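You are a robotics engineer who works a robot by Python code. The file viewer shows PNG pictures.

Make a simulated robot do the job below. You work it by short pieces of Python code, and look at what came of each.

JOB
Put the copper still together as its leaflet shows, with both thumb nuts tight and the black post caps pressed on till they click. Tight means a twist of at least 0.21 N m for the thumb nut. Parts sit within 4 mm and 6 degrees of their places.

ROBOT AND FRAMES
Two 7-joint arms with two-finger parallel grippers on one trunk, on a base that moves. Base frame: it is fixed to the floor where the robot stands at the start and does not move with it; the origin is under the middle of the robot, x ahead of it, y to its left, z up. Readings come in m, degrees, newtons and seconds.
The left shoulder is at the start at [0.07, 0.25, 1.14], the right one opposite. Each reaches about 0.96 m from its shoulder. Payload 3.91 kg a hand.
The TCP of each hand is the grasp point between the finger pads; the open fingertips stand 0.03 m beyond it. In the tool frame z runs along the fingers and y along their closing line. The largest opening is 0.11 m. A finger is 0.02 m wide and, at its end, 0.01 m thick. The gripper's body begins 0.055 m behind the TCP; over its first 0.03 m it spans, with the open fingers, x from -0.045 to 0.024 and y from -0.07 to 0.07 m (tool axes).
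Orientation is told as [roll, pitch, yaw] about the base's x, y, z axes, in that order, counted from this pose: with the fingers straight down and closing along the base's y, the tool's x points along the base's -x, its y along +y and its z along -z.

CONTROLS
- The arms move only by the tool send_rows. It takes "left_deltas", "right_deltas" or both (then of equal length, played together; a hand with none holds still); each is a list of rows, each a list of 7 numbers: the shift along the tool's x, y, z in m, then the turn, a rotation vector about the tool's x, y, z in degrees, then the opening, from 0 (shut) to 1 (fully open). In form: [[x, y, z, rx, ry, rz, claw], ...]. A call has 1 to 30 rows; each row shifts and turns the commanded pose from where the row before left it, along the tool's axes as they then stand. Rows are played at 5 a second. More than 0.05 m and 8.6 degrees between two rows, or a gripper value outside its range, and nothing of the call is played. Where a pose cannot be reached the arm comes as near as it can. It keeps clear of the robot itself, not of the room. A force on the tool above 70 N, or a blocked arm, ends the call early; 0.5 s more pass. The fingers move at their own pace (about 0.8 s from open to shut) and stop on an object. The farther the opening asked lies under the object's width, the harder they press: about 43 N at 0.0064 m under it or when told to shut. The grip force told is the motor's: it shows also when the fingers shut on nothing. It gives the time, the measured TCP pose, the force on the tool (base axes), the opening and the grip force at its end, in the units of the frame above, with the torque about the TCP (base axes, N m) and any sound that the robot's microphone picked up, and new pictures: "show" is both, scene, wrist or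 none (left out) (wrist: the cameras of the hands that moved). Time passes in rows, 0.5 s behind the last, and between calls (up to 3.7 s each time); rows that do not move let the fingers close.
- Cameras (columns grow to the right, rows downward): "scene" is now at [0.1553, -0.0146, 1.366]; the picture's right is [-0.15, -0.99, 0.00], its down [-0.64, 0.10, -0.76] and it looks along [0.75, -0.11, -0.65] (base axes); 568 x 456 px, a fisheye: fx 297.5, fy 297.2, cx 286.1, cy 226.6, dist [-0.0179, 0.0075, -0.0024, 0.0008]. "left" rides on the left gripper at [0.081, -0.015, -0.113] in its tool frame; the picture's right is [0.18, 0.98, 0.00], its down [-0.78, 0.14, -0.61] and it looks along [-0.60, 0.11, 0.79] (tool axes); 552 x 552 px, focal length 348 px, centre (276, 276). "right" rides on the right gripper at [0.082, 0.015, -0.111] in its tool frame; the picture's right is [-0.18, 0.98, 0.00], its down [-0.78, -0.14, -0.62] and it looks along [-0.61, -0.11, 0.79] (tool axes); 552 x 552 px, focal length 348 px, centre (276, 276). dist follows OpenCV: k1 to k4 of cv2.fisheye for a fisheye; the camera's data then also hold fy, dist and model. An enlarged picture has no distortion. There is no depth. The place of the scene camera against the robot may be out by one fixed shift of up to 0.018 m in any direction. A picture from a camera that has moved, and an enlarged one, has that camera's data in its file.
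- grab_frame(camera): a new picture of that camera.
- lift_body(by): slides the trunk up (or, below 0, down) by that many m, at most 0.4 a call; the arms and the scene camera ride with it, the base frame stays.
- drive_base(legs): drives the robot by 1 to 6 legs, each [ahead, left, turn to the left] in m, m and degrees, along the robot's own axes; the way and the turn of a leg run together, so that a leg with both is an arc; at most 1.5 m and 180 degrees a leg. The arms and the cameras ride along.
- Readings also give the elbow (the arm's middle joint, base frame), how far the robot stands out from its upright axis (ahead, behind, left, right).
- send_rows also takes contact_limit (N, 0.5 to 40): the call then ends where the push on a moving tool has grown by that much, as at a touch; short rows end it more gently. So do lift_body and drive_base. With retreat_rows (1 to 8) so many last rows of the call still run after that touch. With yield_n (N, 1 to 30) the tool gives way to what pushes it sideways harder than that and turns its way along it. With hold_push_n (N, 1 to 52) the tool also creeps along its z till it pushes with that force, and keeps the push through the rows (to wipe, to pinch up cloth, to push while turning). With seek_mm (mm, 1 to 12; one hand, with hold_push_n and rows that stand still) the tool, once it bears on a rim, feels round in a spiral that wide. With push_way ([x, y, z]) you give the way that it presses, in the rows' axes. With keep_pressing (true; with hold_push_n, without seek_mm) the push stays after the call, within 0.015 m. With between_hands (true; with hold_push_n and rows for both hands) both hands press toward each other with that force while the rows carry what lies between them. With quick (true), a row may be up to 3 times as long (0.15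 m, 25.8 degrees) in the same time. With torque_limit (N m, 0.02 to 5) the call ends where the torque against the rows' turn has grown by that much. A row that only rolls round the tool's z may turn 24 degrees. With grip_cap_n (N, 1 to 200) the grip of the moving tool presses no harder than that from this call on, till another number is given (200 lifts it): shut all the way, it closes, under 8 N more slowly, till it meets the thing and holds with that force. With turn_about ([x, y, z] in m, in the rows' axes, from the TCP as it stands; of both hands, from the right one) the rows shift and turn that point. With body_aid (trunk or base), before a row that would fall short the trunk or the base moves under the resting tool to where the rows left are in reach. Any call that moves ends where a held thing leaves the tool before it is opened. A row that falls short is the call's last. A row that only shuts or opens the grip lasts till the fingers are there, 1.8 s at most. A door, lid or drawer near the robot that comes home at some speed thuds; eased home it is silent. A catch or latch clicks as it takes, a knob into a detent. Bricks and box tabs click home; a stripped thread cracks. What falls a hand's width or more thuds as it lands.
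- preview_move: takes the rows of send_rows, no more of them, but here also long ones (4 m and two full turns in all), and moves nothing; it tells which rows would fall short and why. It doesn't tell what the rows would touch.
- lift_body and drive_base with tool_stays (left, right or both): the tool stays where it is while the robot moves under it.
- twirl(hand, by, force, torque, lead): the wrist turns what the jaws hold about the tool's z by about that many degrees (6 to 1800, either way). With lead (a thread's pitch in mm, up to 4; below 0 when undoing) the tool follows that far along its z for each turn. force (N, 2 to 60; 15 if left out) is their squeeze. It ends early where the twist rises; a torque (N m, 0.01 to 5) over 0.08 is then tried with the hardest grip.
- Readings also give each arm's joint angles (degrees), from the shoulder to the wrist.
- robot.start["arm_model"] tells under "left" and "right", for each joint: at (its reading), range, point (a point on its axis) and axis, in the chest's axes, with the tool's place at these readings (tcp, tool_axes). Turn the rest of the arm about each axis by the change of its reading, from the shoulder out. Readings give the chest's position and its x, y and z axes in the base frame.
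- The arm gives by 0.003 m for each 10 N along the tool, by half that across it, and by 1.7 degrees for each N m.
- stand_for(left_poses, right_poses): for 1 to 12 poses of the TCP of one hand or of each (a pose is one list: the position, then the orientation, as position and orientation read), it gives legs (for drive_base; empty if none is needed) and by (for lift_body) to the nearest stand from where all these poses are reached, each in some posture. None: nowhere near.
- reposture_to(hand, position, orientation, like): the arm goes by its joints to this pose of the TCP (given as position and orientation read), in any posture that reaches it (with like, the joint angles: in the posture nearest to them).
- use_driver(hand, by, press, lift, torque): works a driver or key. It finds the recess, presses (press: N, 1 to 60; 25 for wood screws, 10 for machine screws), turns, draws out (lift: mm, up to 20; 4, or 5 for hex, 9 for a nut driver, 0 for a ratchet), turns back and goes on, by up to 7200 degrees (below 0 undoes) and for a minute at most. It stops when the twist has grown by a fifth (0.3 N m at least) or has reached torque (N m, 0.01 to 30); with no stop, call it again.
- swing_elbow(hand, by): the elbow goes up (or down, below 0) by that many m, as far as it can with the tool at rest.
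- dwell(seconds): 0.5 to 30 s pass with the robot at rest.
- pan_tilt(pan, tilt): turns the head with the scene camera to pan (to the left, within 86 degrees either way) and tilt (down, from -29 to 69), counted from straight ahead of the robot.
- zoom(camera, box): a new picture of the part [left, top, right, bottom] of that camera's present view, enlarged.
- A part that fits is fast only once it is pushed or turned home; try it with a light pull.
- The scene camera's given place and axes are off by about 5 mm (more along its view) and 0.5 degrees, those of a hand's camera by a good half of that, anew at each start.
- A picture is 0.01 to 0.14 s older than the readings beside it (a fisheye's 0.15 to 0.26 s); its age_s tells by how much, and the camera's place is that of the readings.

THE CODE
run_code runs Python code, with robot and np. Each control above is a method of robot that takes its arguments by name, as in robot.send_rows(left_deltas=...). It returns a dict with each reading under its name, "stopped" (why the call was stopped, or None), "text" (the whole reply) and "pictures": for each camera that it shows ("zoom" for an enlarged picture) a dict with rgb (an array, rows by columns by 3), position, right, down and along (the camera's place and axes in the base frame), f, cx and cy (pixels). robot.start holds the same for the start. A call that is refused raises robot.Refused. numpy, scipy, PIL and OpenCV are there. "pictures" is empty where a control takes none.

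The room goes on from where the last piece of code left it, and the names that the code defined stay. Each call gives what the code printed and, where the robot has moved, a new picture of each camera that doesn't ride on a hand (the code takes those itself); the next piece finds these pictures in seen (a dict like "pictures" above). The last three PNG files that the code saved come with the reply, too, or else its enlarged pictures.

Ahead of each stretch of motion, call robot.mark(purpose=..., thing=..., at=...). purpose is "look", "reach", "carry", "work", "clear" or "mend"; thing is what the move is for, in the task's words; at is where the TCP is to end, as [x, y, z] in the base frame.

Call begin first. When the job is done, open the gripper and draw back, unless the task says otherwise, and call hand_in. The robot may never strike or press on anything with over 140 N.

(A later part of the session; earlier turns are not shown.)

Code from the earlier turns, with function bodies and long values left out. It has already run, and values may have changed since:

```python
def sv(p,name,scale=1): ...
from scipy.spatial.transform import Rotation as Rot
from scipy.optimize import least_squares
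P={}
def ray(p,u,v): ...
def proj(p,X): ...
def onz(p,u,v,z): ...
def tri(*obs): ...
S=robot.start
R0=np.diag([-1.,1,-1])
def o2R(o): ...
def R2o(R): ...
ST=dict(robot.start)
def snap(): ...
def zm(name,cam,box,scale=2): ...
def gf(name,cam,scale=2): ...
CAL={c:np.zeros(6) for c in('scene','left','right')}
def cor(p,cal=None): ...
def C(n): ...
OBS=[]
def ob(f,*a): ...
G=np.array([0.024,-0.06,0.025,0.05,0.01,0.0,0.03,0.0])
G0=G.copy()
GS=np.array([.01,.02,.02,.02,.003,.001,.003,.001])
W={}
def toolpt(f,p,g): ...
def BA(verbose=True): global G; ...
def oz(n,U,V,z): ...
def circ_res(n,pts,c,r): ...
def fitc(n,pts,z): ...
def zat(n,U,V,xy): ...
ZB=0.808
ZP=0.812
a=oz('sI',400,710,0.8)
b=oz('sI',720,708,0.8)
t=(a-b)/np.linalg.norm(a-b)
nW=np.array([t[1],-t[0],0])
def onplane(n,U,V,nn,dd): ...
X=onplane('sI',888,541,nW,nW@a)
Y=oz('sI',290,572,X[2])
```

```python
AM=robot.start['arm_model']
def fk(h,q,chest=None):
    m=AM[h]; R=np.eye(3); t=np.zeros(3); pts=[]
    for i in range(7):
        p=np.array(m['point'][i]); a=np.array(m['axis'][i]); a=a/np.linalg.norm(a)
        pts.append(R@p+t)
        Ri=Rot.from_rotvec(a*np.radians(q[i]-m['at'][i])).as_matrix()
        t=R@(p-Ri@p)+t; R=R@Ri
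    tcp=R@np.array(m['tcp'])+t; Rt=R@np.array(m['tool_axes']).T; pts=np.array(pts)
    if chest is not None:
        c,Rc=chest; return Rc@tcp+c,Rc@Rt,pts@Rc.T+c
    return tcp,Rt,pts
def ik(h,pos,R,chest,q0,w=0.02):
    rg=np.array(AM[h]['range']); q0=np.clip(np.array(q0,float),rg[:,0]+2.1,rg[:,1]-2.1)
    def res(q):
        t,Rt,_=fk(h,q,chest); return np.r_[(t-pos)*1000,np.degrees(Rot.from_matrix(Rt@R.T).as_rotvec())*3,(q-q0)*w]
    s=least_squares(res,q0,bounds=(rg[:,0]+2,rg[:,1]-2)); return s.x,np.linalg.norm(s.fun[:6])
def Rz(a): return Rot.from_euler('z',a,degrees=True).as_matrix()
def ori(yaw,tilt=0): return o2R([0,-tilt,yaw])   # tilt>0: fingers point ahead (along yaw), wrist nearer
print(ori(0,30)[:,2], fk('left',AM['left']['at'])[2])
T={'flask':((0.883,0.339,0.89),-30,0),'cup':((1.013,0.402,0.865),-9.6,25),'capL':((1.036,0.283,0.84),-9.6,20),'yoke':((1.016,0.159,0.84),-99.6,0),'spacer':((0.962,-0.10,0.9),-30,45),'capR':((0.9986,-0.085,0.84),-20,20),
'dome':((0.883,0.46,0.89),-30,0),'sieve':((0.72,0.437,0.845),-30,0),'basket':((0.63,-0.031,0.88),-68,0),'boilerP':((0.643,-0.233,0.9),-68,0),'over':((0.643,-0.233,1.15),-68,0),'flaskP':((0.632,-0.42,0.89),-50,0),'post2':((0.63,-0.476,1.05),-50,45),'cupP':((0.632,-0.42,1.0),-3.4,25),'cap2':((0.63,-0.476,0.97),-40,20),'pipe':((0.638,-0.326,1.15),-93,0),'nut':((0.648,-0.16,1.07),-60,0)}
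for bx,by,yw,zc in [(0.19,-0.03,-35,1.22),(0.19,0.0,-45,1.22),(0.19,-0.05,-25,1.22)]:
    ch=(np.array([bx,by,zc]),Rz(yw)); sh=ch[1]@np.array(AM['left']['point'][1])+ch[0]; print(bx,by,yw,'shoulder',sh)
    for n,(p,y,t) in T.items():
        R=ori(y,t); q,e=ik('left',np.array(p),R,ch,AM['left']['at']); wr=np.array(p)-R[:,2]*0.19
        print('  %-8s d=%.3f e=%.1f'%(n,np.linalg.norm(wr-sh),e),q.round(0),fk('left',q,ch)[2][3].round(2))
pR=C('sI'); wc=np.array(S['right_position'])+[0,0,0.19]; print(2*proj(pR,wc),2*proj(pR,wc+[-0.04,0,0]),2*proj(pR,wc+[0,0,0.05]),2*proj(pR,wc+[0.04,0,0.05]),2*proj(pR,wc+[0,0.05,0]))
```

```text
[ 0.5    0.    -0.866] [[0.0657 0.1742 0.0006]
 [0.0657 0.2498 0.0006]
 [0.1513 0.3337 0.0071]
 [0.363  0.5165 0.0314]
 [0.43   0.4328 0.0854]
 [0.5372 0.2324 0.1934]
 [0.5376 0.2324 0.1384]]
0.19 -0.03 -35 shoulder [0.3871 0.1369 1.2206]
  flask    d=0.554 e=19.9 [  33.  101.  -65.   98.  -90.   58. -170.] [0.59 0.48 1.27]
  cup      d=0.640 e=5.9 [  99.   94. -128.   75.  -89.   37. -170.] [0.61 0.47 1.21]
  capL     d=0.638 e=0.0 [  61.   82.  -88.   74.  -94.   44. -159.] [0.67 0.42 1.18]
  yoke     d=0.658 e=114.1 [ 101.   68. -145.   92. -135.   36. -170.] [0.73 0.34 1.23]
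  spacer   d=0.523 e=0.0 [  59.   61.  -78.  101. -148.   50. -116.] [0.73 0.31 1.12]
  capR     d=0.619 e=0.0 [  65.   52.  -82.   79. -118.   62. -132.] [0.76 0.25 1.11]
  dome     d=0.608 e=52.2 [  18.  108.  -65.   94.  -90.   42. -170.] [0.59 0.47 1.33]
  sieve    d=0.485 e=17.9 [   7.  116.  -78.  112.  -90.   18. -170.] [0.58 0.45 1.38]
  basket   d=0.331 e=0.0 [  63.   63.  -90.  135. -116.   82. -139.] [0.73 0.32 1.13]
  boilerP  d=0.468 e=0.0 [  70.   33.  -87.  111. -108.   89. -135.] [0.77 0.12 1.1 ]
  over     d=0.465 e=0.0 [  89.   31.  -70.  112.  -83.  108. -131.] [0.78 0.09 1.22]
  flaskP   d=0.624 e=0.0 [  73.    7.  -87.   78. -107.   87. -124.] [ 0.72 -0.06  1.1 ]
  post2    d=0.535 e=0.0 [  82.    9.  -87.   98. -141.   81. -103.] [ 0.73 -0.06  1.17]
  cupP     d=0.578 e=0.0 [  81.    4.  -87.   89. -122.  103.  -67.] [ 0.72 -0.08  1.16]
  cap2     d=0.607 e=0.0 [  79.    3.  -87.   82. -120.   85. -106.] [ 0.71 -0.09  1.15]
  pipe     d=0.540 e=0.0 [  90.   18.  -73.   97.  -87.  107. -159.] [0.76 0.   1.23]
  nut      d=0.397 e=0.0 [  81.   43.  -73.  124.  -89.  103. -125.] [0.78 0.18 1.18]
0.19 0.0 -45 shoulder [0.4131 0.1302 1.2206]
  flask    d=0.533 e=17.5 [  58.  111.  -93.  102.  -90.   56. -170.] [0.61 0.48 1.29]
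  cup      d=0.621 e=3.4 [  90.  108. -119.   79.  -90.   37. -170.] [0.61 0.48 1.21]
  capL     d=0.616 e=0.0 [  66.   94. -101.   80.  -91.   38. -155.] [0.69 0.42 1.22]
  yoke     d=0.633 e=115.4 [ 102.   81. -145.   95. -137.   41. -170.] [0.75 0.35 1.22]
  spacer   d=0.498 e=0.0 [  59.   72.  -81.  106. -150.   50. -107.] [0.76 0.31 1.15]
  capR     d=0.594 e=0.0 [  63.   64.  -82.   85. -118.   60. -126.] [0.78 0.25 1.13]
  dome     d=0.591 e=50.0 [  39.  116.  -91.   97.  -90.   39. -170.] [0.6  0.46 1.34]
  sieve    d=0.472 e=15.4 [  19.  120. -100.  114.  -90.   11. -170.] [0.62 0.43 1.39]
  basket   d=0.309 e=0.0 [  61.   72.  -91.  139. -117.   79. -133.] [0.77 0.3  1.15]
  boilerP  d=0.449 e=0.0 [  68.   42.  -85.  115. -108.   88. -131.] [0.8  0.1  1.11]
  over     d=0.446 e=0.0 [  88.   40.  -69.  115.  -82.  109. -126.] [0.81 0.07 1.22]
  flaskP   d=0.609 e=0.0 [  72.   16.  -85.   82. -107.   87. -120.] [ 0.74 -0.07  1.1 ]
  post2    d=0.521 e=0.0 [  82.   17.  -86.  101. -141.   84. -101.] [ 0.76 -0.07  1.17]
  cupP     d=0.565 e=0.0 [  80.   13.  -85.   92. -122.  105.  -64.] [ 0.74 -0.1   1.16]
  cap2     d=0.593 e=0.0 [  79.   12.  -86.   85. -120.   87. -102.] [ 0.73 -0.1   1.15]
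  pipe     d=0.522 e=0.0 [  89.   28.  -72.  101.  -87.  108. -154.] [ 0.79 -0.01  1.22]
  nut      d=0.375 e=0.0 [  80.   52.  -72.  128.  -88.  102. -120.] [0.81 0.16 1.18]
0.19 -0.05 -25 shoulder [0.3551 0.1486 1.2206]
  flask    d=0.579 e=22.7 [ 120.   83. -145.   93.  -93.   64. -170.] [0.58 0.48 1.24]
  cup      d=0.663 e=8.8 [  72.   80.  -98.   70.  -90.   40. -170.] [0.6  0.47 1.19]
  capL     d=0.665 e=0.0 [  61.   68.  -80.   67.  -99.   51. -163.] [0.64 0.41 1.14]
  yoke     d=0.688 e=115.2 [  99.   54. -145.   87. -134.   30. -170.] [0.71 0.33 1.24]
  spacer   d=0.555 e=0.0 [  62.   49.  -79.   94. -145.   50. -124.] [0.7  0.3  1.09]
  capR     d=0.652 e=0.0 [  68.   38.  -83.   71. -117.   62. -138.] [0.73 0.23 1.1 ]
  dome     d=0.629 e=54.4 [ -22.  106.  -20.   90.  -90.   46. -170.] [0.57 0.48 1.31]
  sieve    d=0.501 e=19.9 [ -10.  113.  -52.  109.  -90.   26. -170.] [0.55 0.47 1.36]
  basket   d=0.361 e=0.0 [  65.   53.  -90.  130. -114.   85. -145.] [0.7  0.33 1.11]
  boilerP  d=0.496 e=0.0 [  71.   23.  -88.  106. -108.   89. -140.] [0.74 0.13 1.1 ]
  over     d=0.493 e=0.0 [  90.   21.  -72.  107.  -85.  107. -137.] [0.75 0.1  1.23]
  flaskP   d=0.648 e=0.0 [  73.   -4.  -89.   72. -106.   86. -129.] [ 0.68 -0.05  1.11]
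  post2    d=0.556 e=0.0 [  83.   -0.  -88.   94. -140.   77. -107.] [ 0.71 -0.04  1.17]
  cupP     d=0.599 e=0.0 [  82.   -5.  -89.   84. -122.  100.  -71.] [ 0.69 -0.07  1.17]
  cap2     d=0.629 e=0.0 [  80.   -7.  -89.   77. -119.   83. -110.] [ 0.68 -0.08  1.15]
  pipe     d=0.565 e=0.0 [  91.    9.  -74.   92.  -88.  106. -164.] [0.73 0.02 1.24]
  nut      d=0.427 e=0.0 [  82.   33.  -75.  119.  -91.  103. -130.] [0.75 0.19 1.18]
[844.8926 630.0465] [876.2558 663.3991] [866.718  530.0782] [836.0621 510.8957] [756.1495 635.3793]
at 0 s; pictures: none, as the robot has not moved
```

```python
from scipy.spatial.transform import Slerp
def upd(r,show=True):
    for k,v in r.items():
        if k not in('pictures','text'): ST[k]=v
    if show: print(r['text'])
    return r
def cur(h='left'): return np.array(ST[h+'_position'],float),o2R(ST[h+'_orientation']),ST[h+'_opening']
def chest(): return np.array(ST['chest position'],float),np.array(ST['chest axes'],float).T
GR={'left':1.0,'right':1.0}
def dense(start,wps,blend):
    # wps: (pos,R or None,opening m or None)
    pts=[start]
    for w in wps:
        w=tuple(w)+(None,)*(3-len(w)); pts.append((np.array(w[0],float),pts[-1][1] if w[1] is None else w[1],pts[-1][2] if w[2] is None else w[2]))
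    def lerp(a,b,s): return (a[0]+(b[0]-a[0])*s,a[1]@Rot.from_rotvec(Rot.from_matrix(a[1].T@b[1]).as_rotvec()*s).as_matrix(),a[2]+(b[2]-a[2])*s)
    L=[max(np.linalg.norm(b[0]-a[0]),1e-6) for a,b in zip(pts,pts[1:])]
    out=[pts[0]]; prev=pts[0]
    for i in range(1,len(pts)):
        if i<len(pts)-1:
            bl=blend[i-1] if isinstance(blend,(list,tuple)) else blend
            a=lerp(pts[i],pts[i-1],min(bl/L[i-1],0.5)); b=lerp(pts[i],pts[i+1],min(bl/L[i],0.5))
            out+=[lerp(prev,a,s) for s in np.linspace(0,1,41)[1:]]
            out+=[lerp(lerp(a,pts[i],s),lerp(pts[i],b,s),s) for s in np.linspace(0,1,21)[1:]]; prev=b
        else: out+=[lerp(prev,pts[i],s) for s in np.linspace(0,1,41)[1:]]
    return out,lerp
def plan(wps,h='left',v=0.042,w=7.5,blend=0.04,n=None,ease=True,start=None):
    p,R,_=cur(h); start=start or (p,R,GR[h]*0.11)
    D,lerp=dense(start,wps,blend)
    c=np.r_[0,np.cumsum([max(np.linalg.norm(b[0]-a[0])/v,np.degrees(Rot.from_matrix(a[1].T@b[1]).magnitude())/w,abs(b[2]-a[2])/0.03,1e-9) for a,b in zip(D,D[1:])])]
    if n is None: n=max(int(np.ceil(c[-1]+(1.7 if ease else 0)-1e-6)),1) if c[-1]>1 else (2 if ease else 1)
    sp=np.ones(n)
    if ease and n>=4: sp[0]=0.5; sp[-1]=0.25; sp[-2]=0.65
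    elif ease and n==3: sp[0]=0.7; sp[-1]=0.5
    s=np.cumsum(sp)/sp.sum()*c[-1]; poses=[]
    for x in s:
        i=min(max(np.searchsorted(c,x),1),len(c)-1); poses.append(lerp(D[i-1],D[i],min((x-c[i-1])/(c[i]-c[i-1]),1)))
    rows=[]; a=start
    for b in poses:
        rows.append([*map(float,a[1].T@(b[0]-a[0])),*map(float,np.degrees(Rot.from_matrix(a[1].T@b[1]).as_rotvec())),float(np.clip(b[2]/0.11,0,1))]); a=b
    return rows,poses
def brief(h='left'):
    print('t',ST['clock'],'stop',ST['stopped'],'|',h,ST[h+'_position'],ST[h+'_orientation'],'F',ST[h+'_contact_force'],'T',ST[h+'_torque'],'op',ST[h+'_opening'],'gf',ST[h+'_finger_force'],'\n   q',ST[h+'_joint angles'],'elb',ST[h+'_elbow'],'chest z',ST['chest position'][2])
KNOWN=('clock','left_','right_','trunk travel','robot x','stands out','chest','head pan')
def extra(r):
    for l in r['text'].split('\n'):
        if not l.startswith(KNOWN): print('   >>',l)
def send(rows,h='left',**kw):
    for i in range(0,len(rows),30):
        r=robot.send_rows(**{h+'_deltas':rows[i:i+30]},**kw); upd(r,False); GR[h]=rows[i:i+30][-1][6]; extra(r)
        if r['stopped']: break
    brief(h); return r
def go(wps,h='left',kw={},**k):
    rows,poses=plan(wps,h,**k); r=send(rows,h,**kw); print('   err mm',((cur(h)[0]-poses[-1][0])*1000).round(1),'deg',np.degrees(Rot.from_matrix(cur(h)[1]@poses[-1][1].T).as_rotvec()).round(2),len(rows),'rows'); return r
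def prev(wps,h='left',**k):
    rows,poses=plan(wps,h,**k); print(len(rows),'rows:',robot.preview_move(**{h+'_deltas':rows[:30]})['text'])
BX,BY,BYAW,LIFT=0.18,-0.10,-25,0.13
Rw=ori(58,57); camw=np.array([0.33,-0.72,1.09]); tw=camw-Rw@np.array([0.082,0.015,-0.111]); print('park world',tw,tw-0.19*Rw[:,2])
tp=Rz(-BYAW)@(tw-[BX,BY,0]); Rp=Rz(-BYAW)@Rw; print(tp,R2o(Rp))
prev([(tp-[0,0,LIFT],Rp)],'right')
print(ik('right',tp-[0,0,LIFT],Rp,chest(),ST['right_joint angles']))
print('base front',oz('sK',540,775,0.2),oz('sK',540,775,0.3),'leg',oz('sK',920,487,0))
```

```text
park world [ 0.4157 -0.6111  1.0983] [ 0.3313 -0.7463  1.2018]
[ 0.4296 -0.3636  1.0983] [ -0. -57.  83.]
15 rows: every row is in reach
(array([  92.3678,   93.1141, -103.2699,  116.3607,  142.1881,  -59.0896,  -81.0916]), np.float64(0.04367034610329417))
base front [ 0.2898 -0.0452  0.2   ] [ 0.2774 -0.0434  0.3   ] leg [ 0.4843 -0.4865  0.    ]
at 0 s; pictures: scene
```

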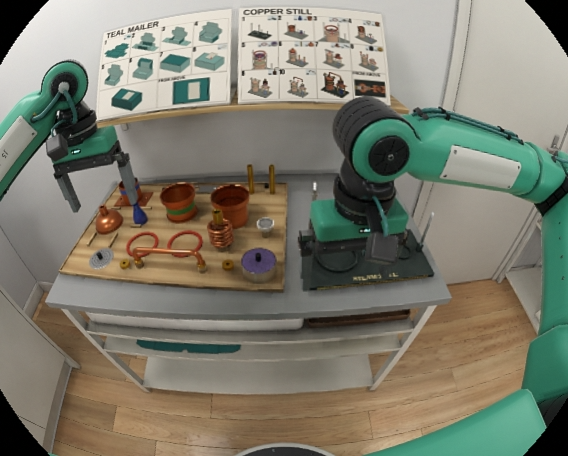

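```python
robot.mark(purpose='clear',thing='right hand, out of the way of the still base',at=(tp-[0,0,LIFT]).tolist())
go([(tp-[0,0,LIFT],Rp)],'right')
zm('s1a','scene',[295,165,395,265]); zm('s1b','scene',[345,190,445,290]); gf('r1','right')
```

```text
>> right joints allow a turn about the tool's z of: [250.0, -90.0]
t 4.1 stop None | right [0.4287, -0.3639, 0.9682] [-0.1, -56.9, 82.9] F [0.2, 1.1, -0.4] T [0.01, -0.03, 0.02] op 0.1099 gf 0.0 
   q [72.2, 93.6, -83.6, 117.1, 143.4, -58.1, -82.0] elb [0.0647, -0.649, 1.1462] chest z 1.1395
   err mm [-0.9 -0.3 -0.1] deg [-0.11 -0.04 -0.18] 15 rows
at 4 s; pictures: scene, s1a.png, s1b.png, r1.png
```

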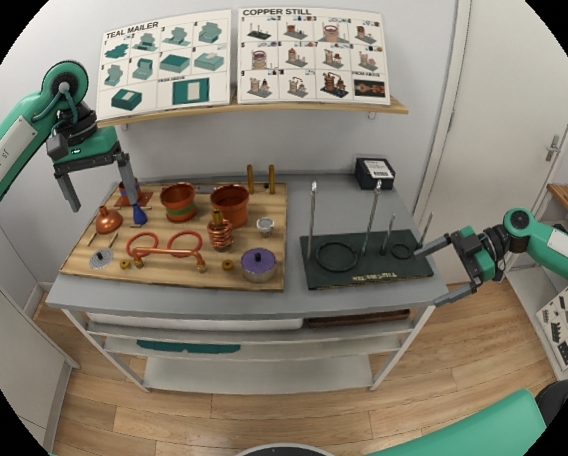

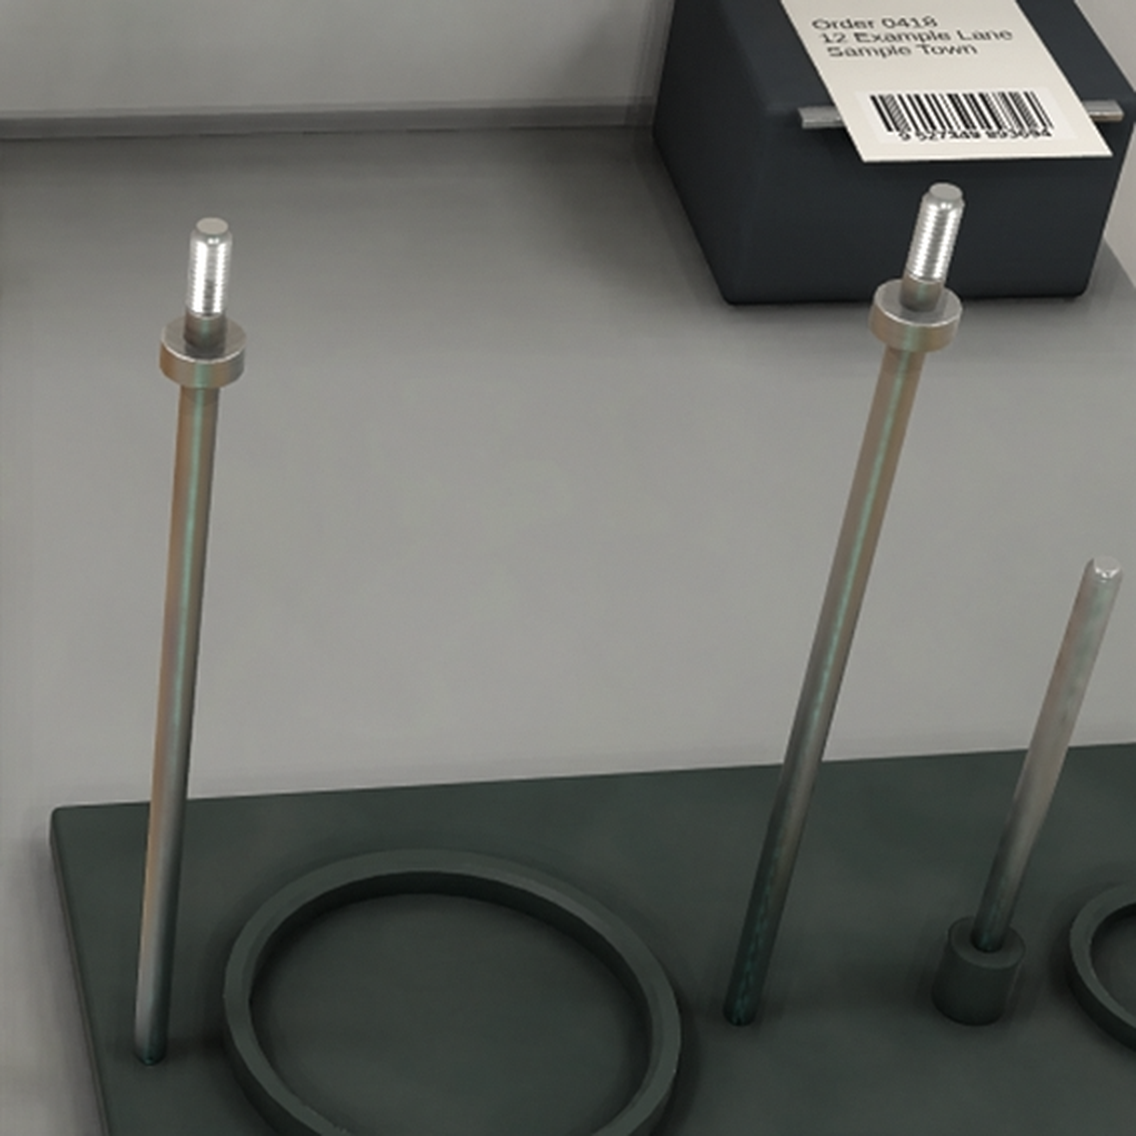

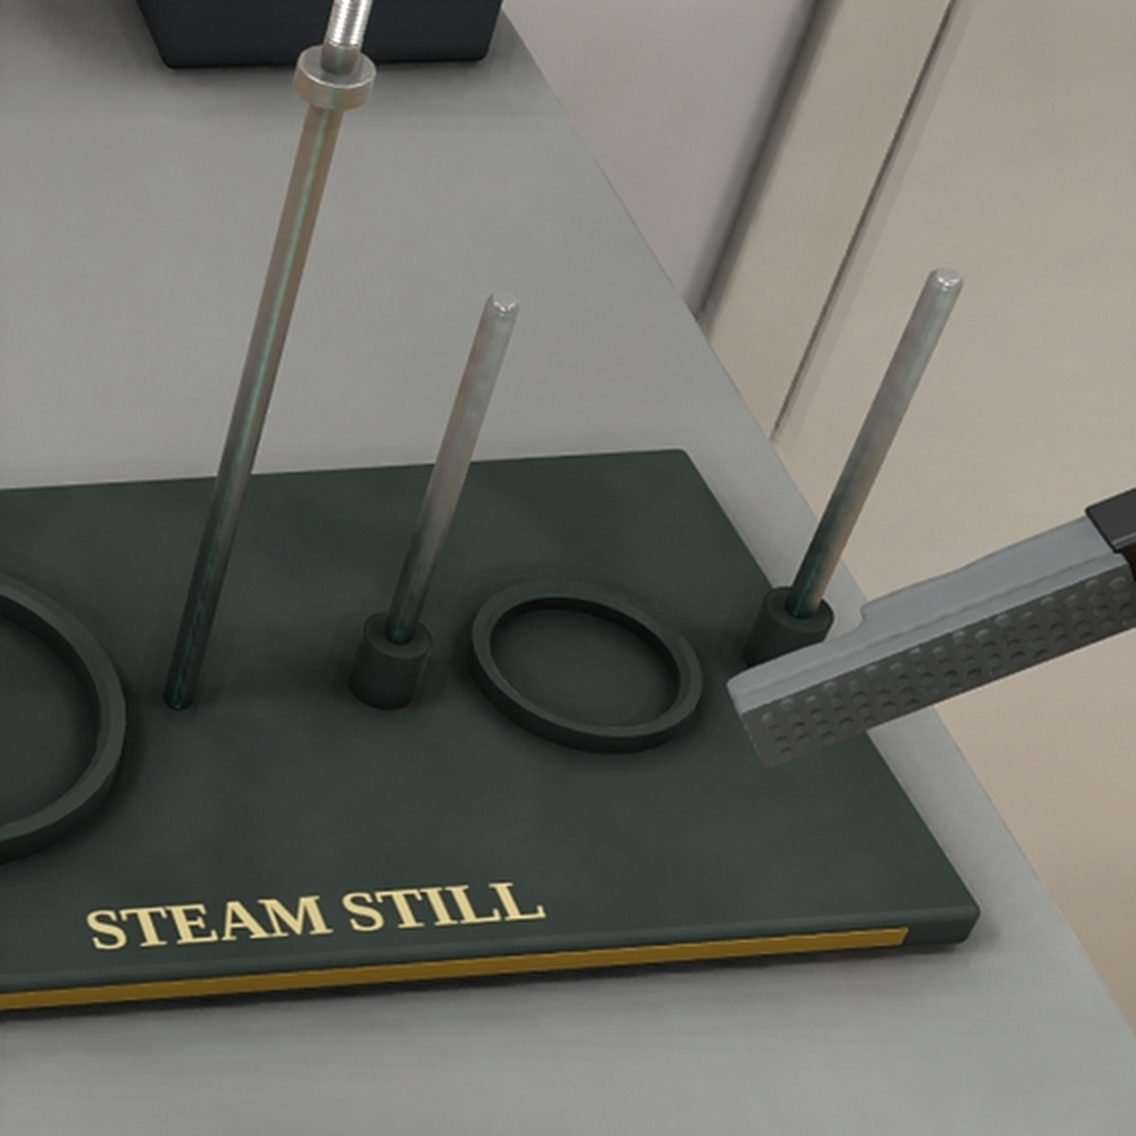

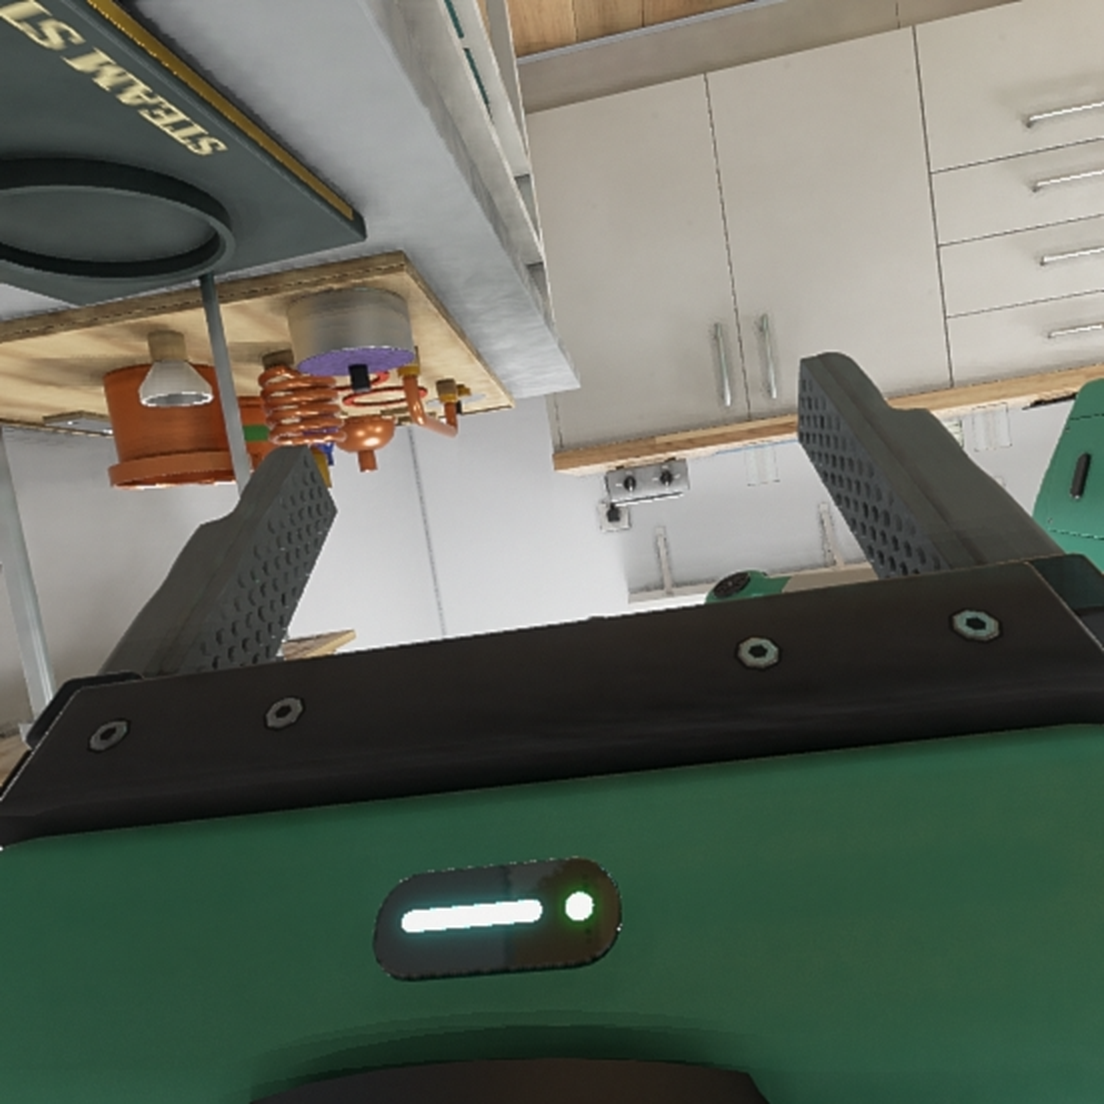

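```python
zm('s1c','scene',[440,150,568,400]); zm('r1a','right',[30,90,230,290]); zm('s1d','scene',[405,205,525,325])
print(onz(P['s0'],507,280,0),onz(P['s0'],548,187,0.9))
```

```text
[ 0.929  -1.7134  0.    ] [ 0.7905 -1.2689  0.9   ]
at 4 s; pictures: s1c.png, r1a.png, s1d.png
```

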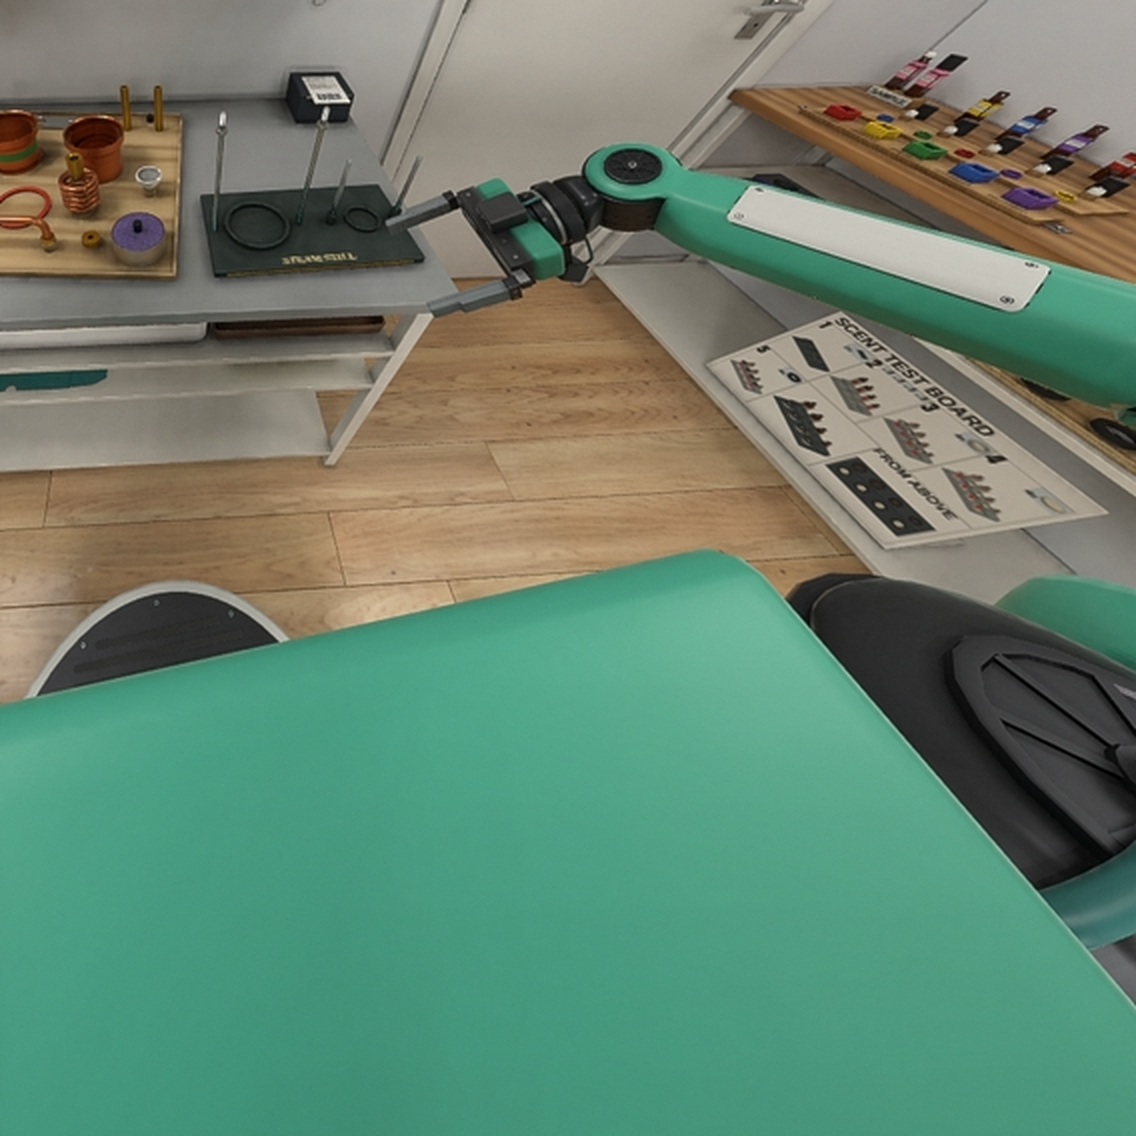

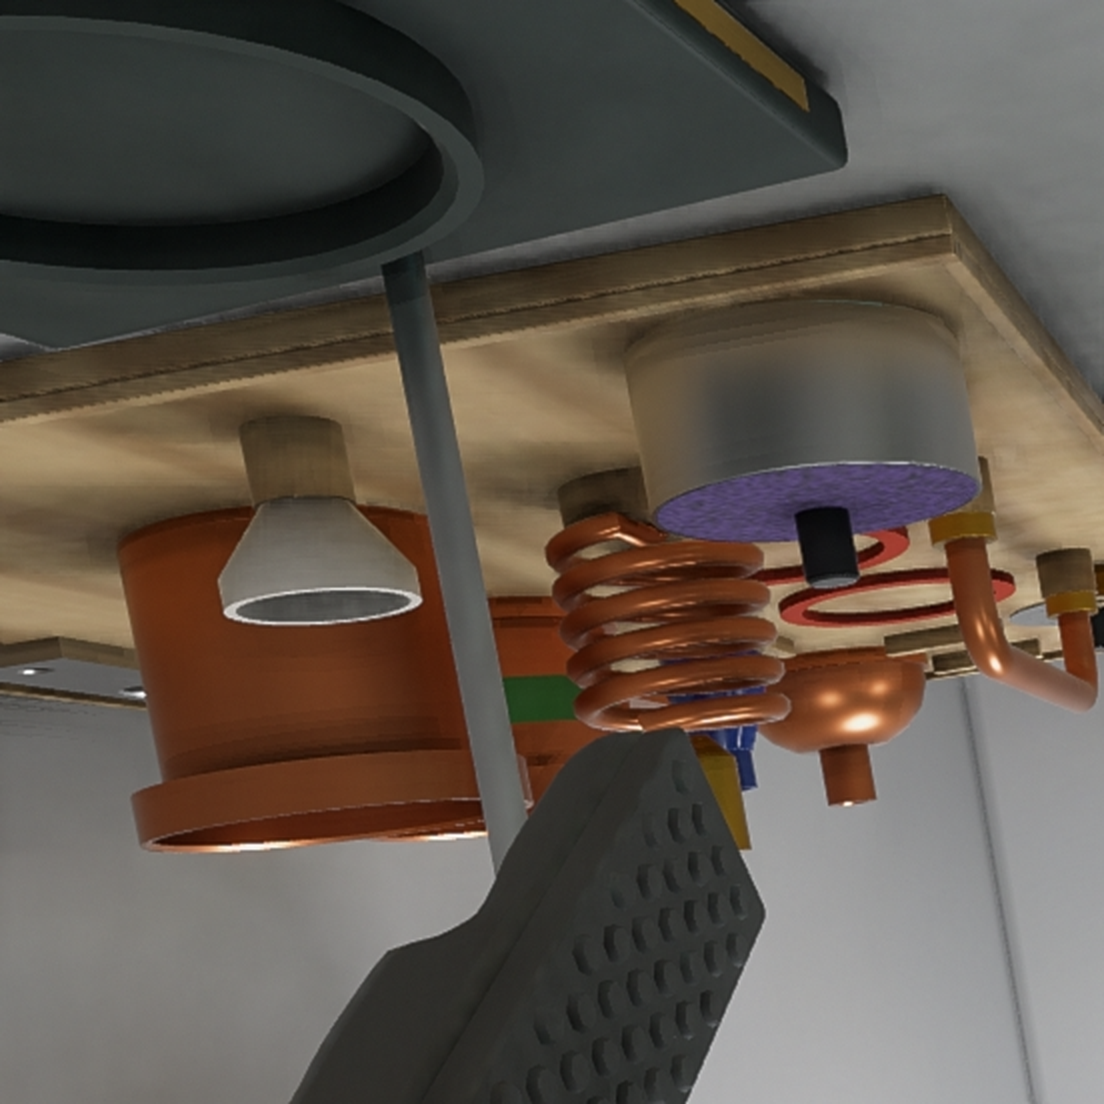

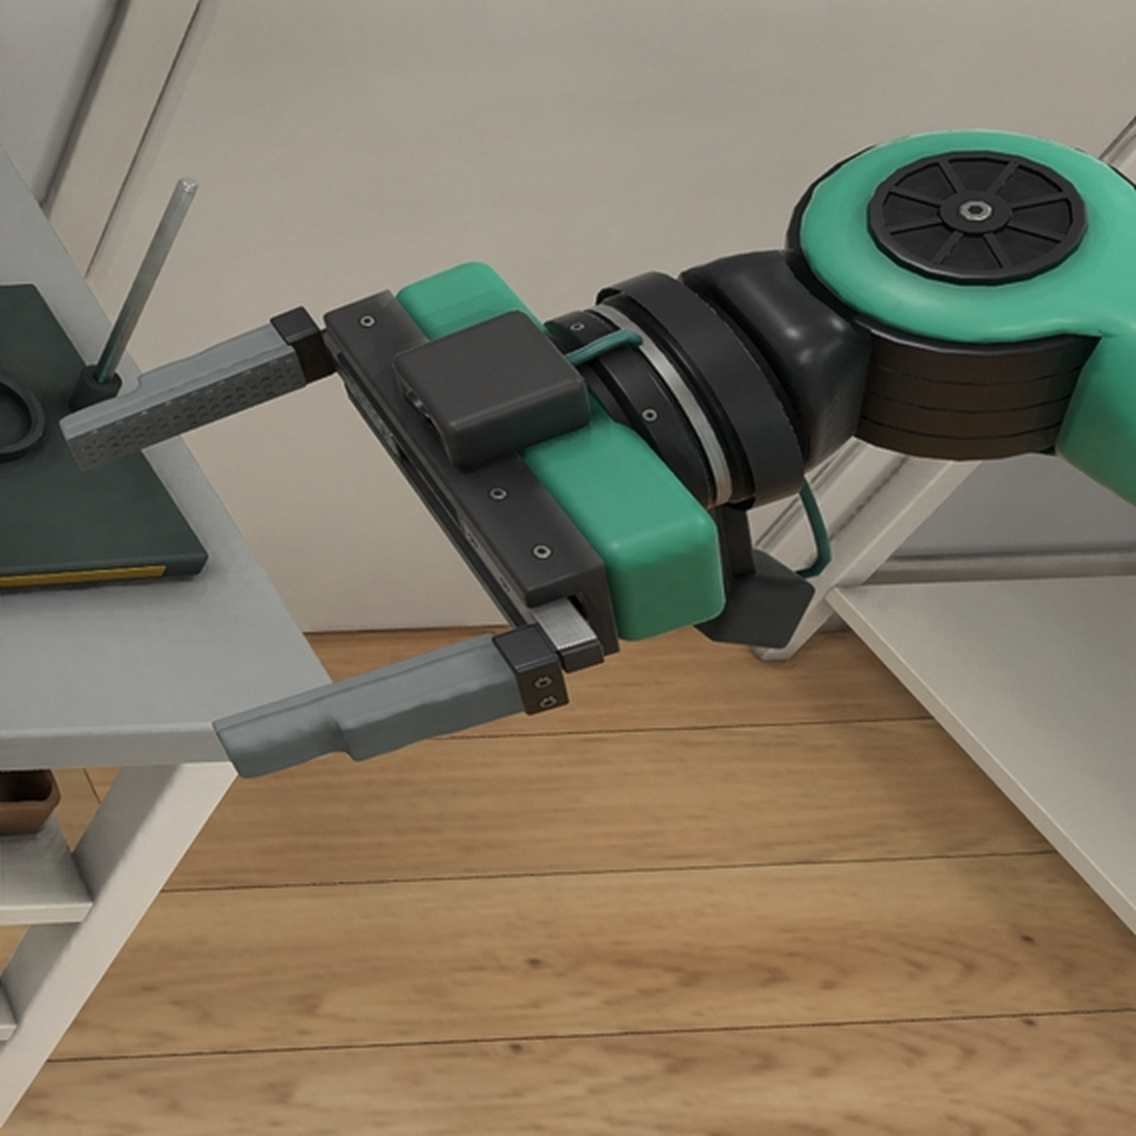

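```python
print('right bench',oz('s1d',770,657,0),oz('s1c',735,92,0.8),oz('s1c',885,548,0.3))
ob('bknob','r1a',832,580); ob('funnel','r1a',322,605); ob('stripe','r1a',803,95)
ob('domeN','r1a',852,801,'sA',438,406); ob('shelfL','r1',354,630)
ob('rod1','s1a',212,227); ob('rod2','s1a',946,191); ob('post1','s1a',1105,565,'s1b',503,301); ob('post2','s1b',945,275)
ob(('right','tip',-1,-1),'s1b',742,712); ob(('right','tip',1,-1),'s1b',766,768)
zm('s1e','scene',[330,70,430,170]); zm('s1f','scene',[345,135,415,205])
robot.mark(purpose='reach',thing='stand at the table, for the boiler',at=[0.775,-0.119,1.27])
upd(robot.lift_body(by=LIFT),False); brief()
r=upd(robot.drive_base(legs=[[0.16,-0.06,-25]])) if False else None
zm('s2a','scene',[225,30,425,230])
```

```text
right bench [ 0.9087 -1.6286  0.    ] [ 0.9284 -1.5731  0.8   ] [ 0.126  -1.3689  0.3   ]
t 6.2 stop None | left [0.548, 0.2314, 1.269] [0.0, 0.1, -0.1] F [0.2, 0.1, 0.8] T [0.0, 0.0, 0.04] op 0.1098 gf 0.0 
   q [94.0, 44.3, -66.0, 103.2, -80.4, 115.2, -118.3] elb [0.3666, 0.5183, 1.2982] chest z 1.2698
at 6 s; pictures: scene, s1e.png, s1f.png, s2a.png
```

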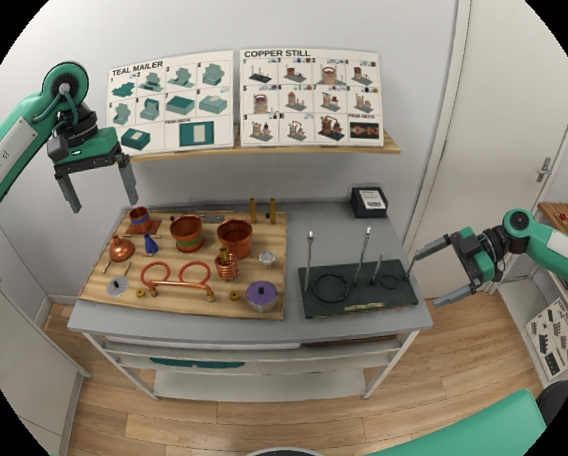

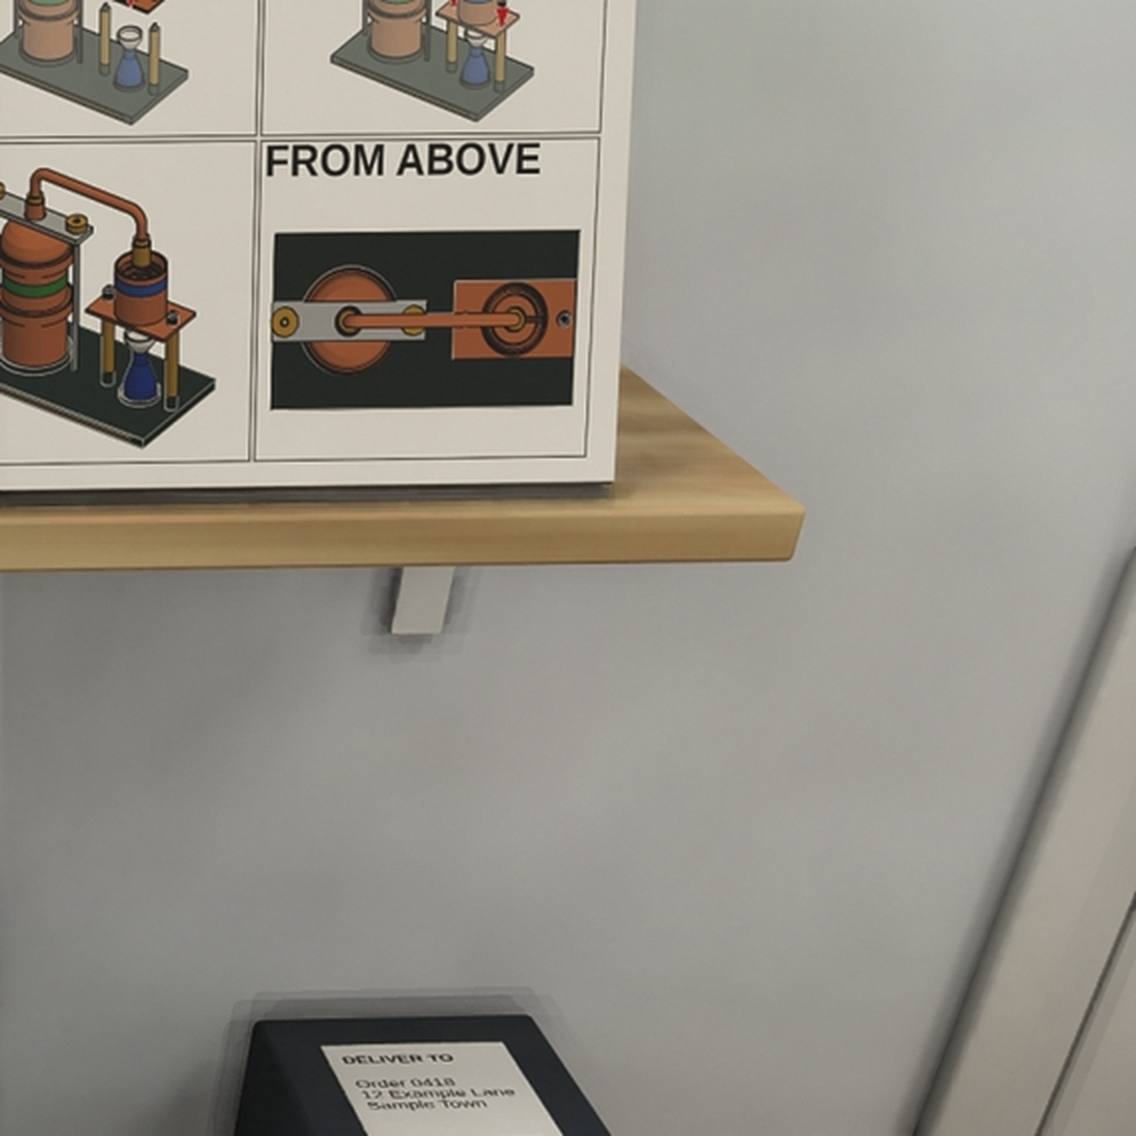

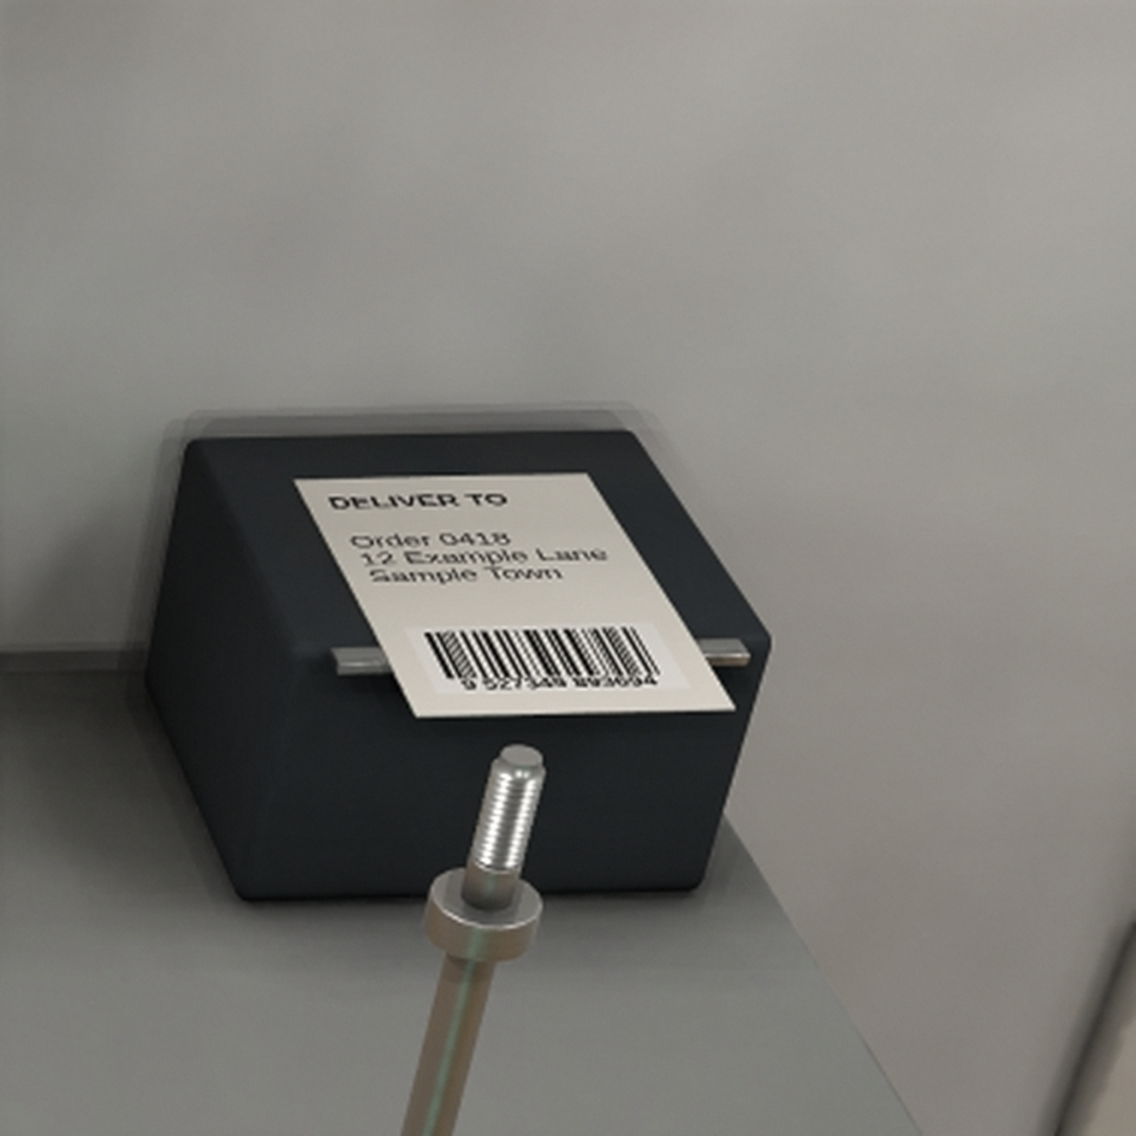

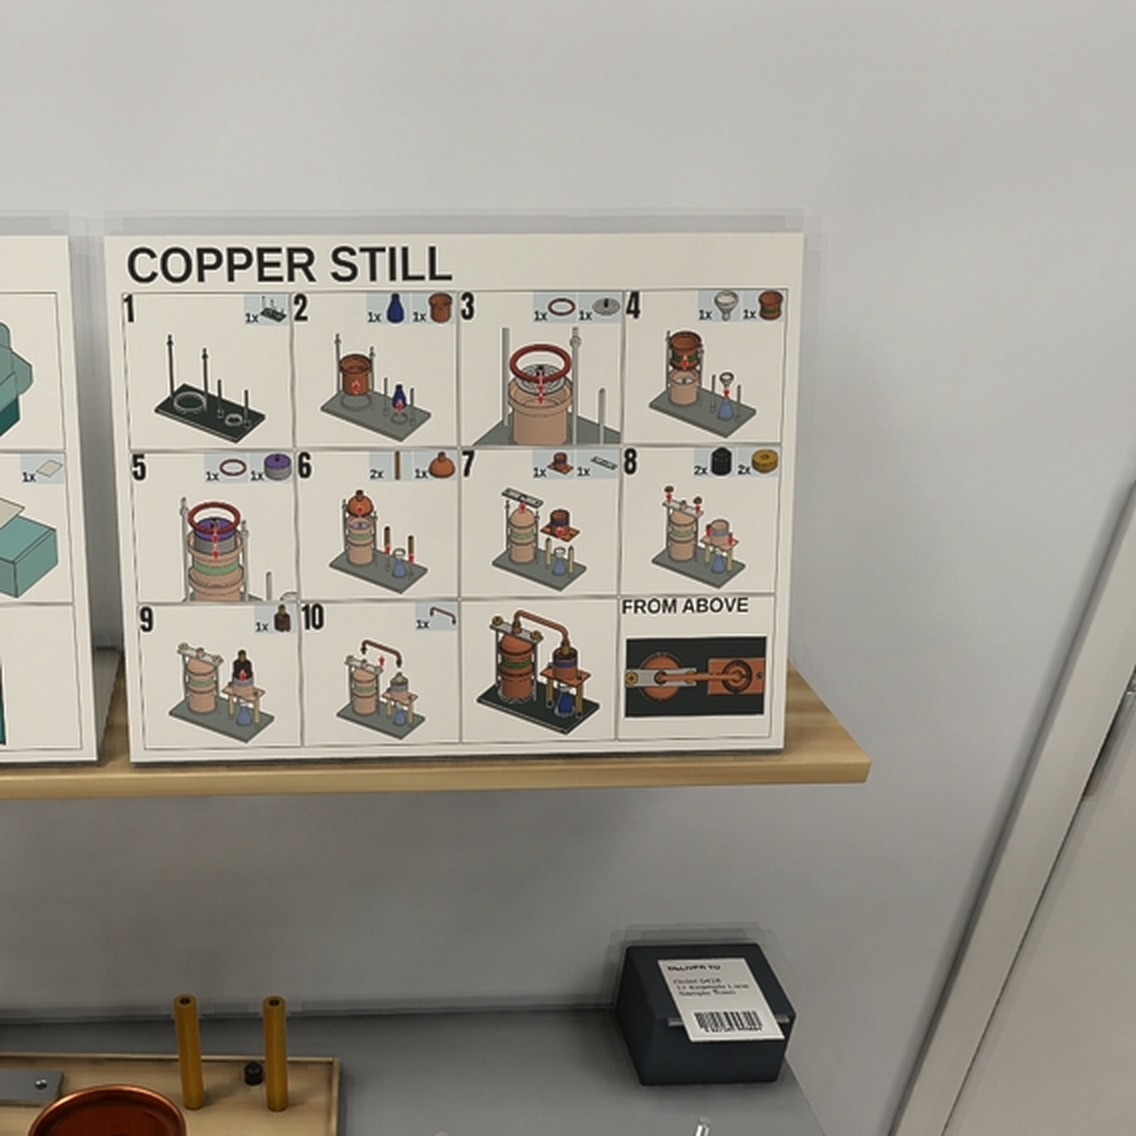

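```python
ob('shelfT','s1e',805,511,'s2a',871,762,'sJ',810,511); ob('shelfB','s1e',792,558,'s2a',866,782)
ob('label','s1f',735,710,'s2a',784,1037,'s1a',1111,154); ob('sp1','sC',699,210,'s2a',184,1000); ob('sp2','sC',940,213,'s2a',274,1002)
ob('leafTR','s2a',804,233,'sI',894,329); ob('leafBR','s2a',783,747,'s1e',613,481)
zm('s2b','scene',[295,215,395,315]); zm('s2c','scene',[105,195,205,295]); gf('r2','right')
OBS[:]=[o for o in OBS if o[0] not in('shelfL','brdR','tabR','tabL')]
ob('rod1','r1',0,0); OBS.pop()
OBS_hold=[o for o in OBS if o[0] in('rod1','rod2','post1','post2')]; OBS[:]=[o for o in OBS if o not in OBS_hold]
BA(); print(P['sJ']['along'],P['s1e']['along'],ST['robot x, y, heading'])
```

```text
scene [-9.989  -9.4749  6.1901] [-0.4187  0.0084 -0.0815] +- [1.1 0.6 1.4] [0.12 0.07 0.03]
left [-3.2684  1.9972  1.5031] [-0.5857  0.002  -0.44  ] +- [0.3 1.  0.9] [0.14 0.08 0.07]
right [0.6971 4.6253 0.6502] [0.3072 0.0677 0.1567] +- [0.3 1.  0.9] [0.12 0.09 0.11]
G [ 0.0238 -0.0638  0.0254  0.0462  0.0096  0.0011  0.0304  0.0007] cost 29.413240908774853 69
bknob [ 0.6304 -0.0306  0.8664] [0.7 0.5 1. ]
domeN [0.8859 0.4623 0.8807] [2.3 1.8 2. ]
funnel [ 0.7593 -0.06    0.8525] [0.9 0.6 1.1]
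label [ 0.9072 -0.5061  0.8749] [9.7 6.1 6.5]
leafBR [ 0.8749 -0.4262  1.1417] [6.8 3.8 2.7]
leafTR [ 1.0232 -0.4408  1.3984] [12.   5.7  2. ]
nutL [0.6857 0.3425 0.8219] [1.7 1.2 2. ]
nutR [0.6514 0.0473 0.8223] [1.  0.5 1.4]
rail1 [0.8567 0.3714 0.8127] [3.9 2.1 3.4]
rail2 [0.8511 0.3323 0.8114] [3.5 1.7 3.1]
rail3 [0.7688 0.4227 0.8142] [3.1 2.3 3.2]
rail4 [0.8272 0.4124 0.8149] [3.9 2.5 3.6]
shelfB [ 0.8546 -0.4778  1.1237] [6.7 4.3 2.8]
shelfT [ 0.8565 -0.4786  1.1365] [6.3 4.  2.5]
sp1 [ 0.9727 -0.032   0.9144] [10.8  0.8  6.3]
sp2 [ 0.9558 -0.1003  0.9173] [10.6  1.2  6.2]
stripe [ 0.555  -0.1613  0.8068] [0.5 0.5 0.9]
  res (('left', 'tip', -1, 1), 'sG', 500, 900) [ 0.1 -1. ]
  res (('right', 'tip', -1, -1), 'sH', 885, 718) [ 0.7 -1.5]
  res ('domeN', 'r1a', 852, 801) [-0.7  1. ]
  res (('right', 'tip', -1, -1), 's1b', 742, 712) [-0.7  1.1]
[ 0.7515 -0.1121 -0.6501] [ 0.752  -0.1115 -0.6496] [-0.001, 0.0009, 0.1]
at 6 s; pictures: s2b.png, s2c.png, r2.png
```

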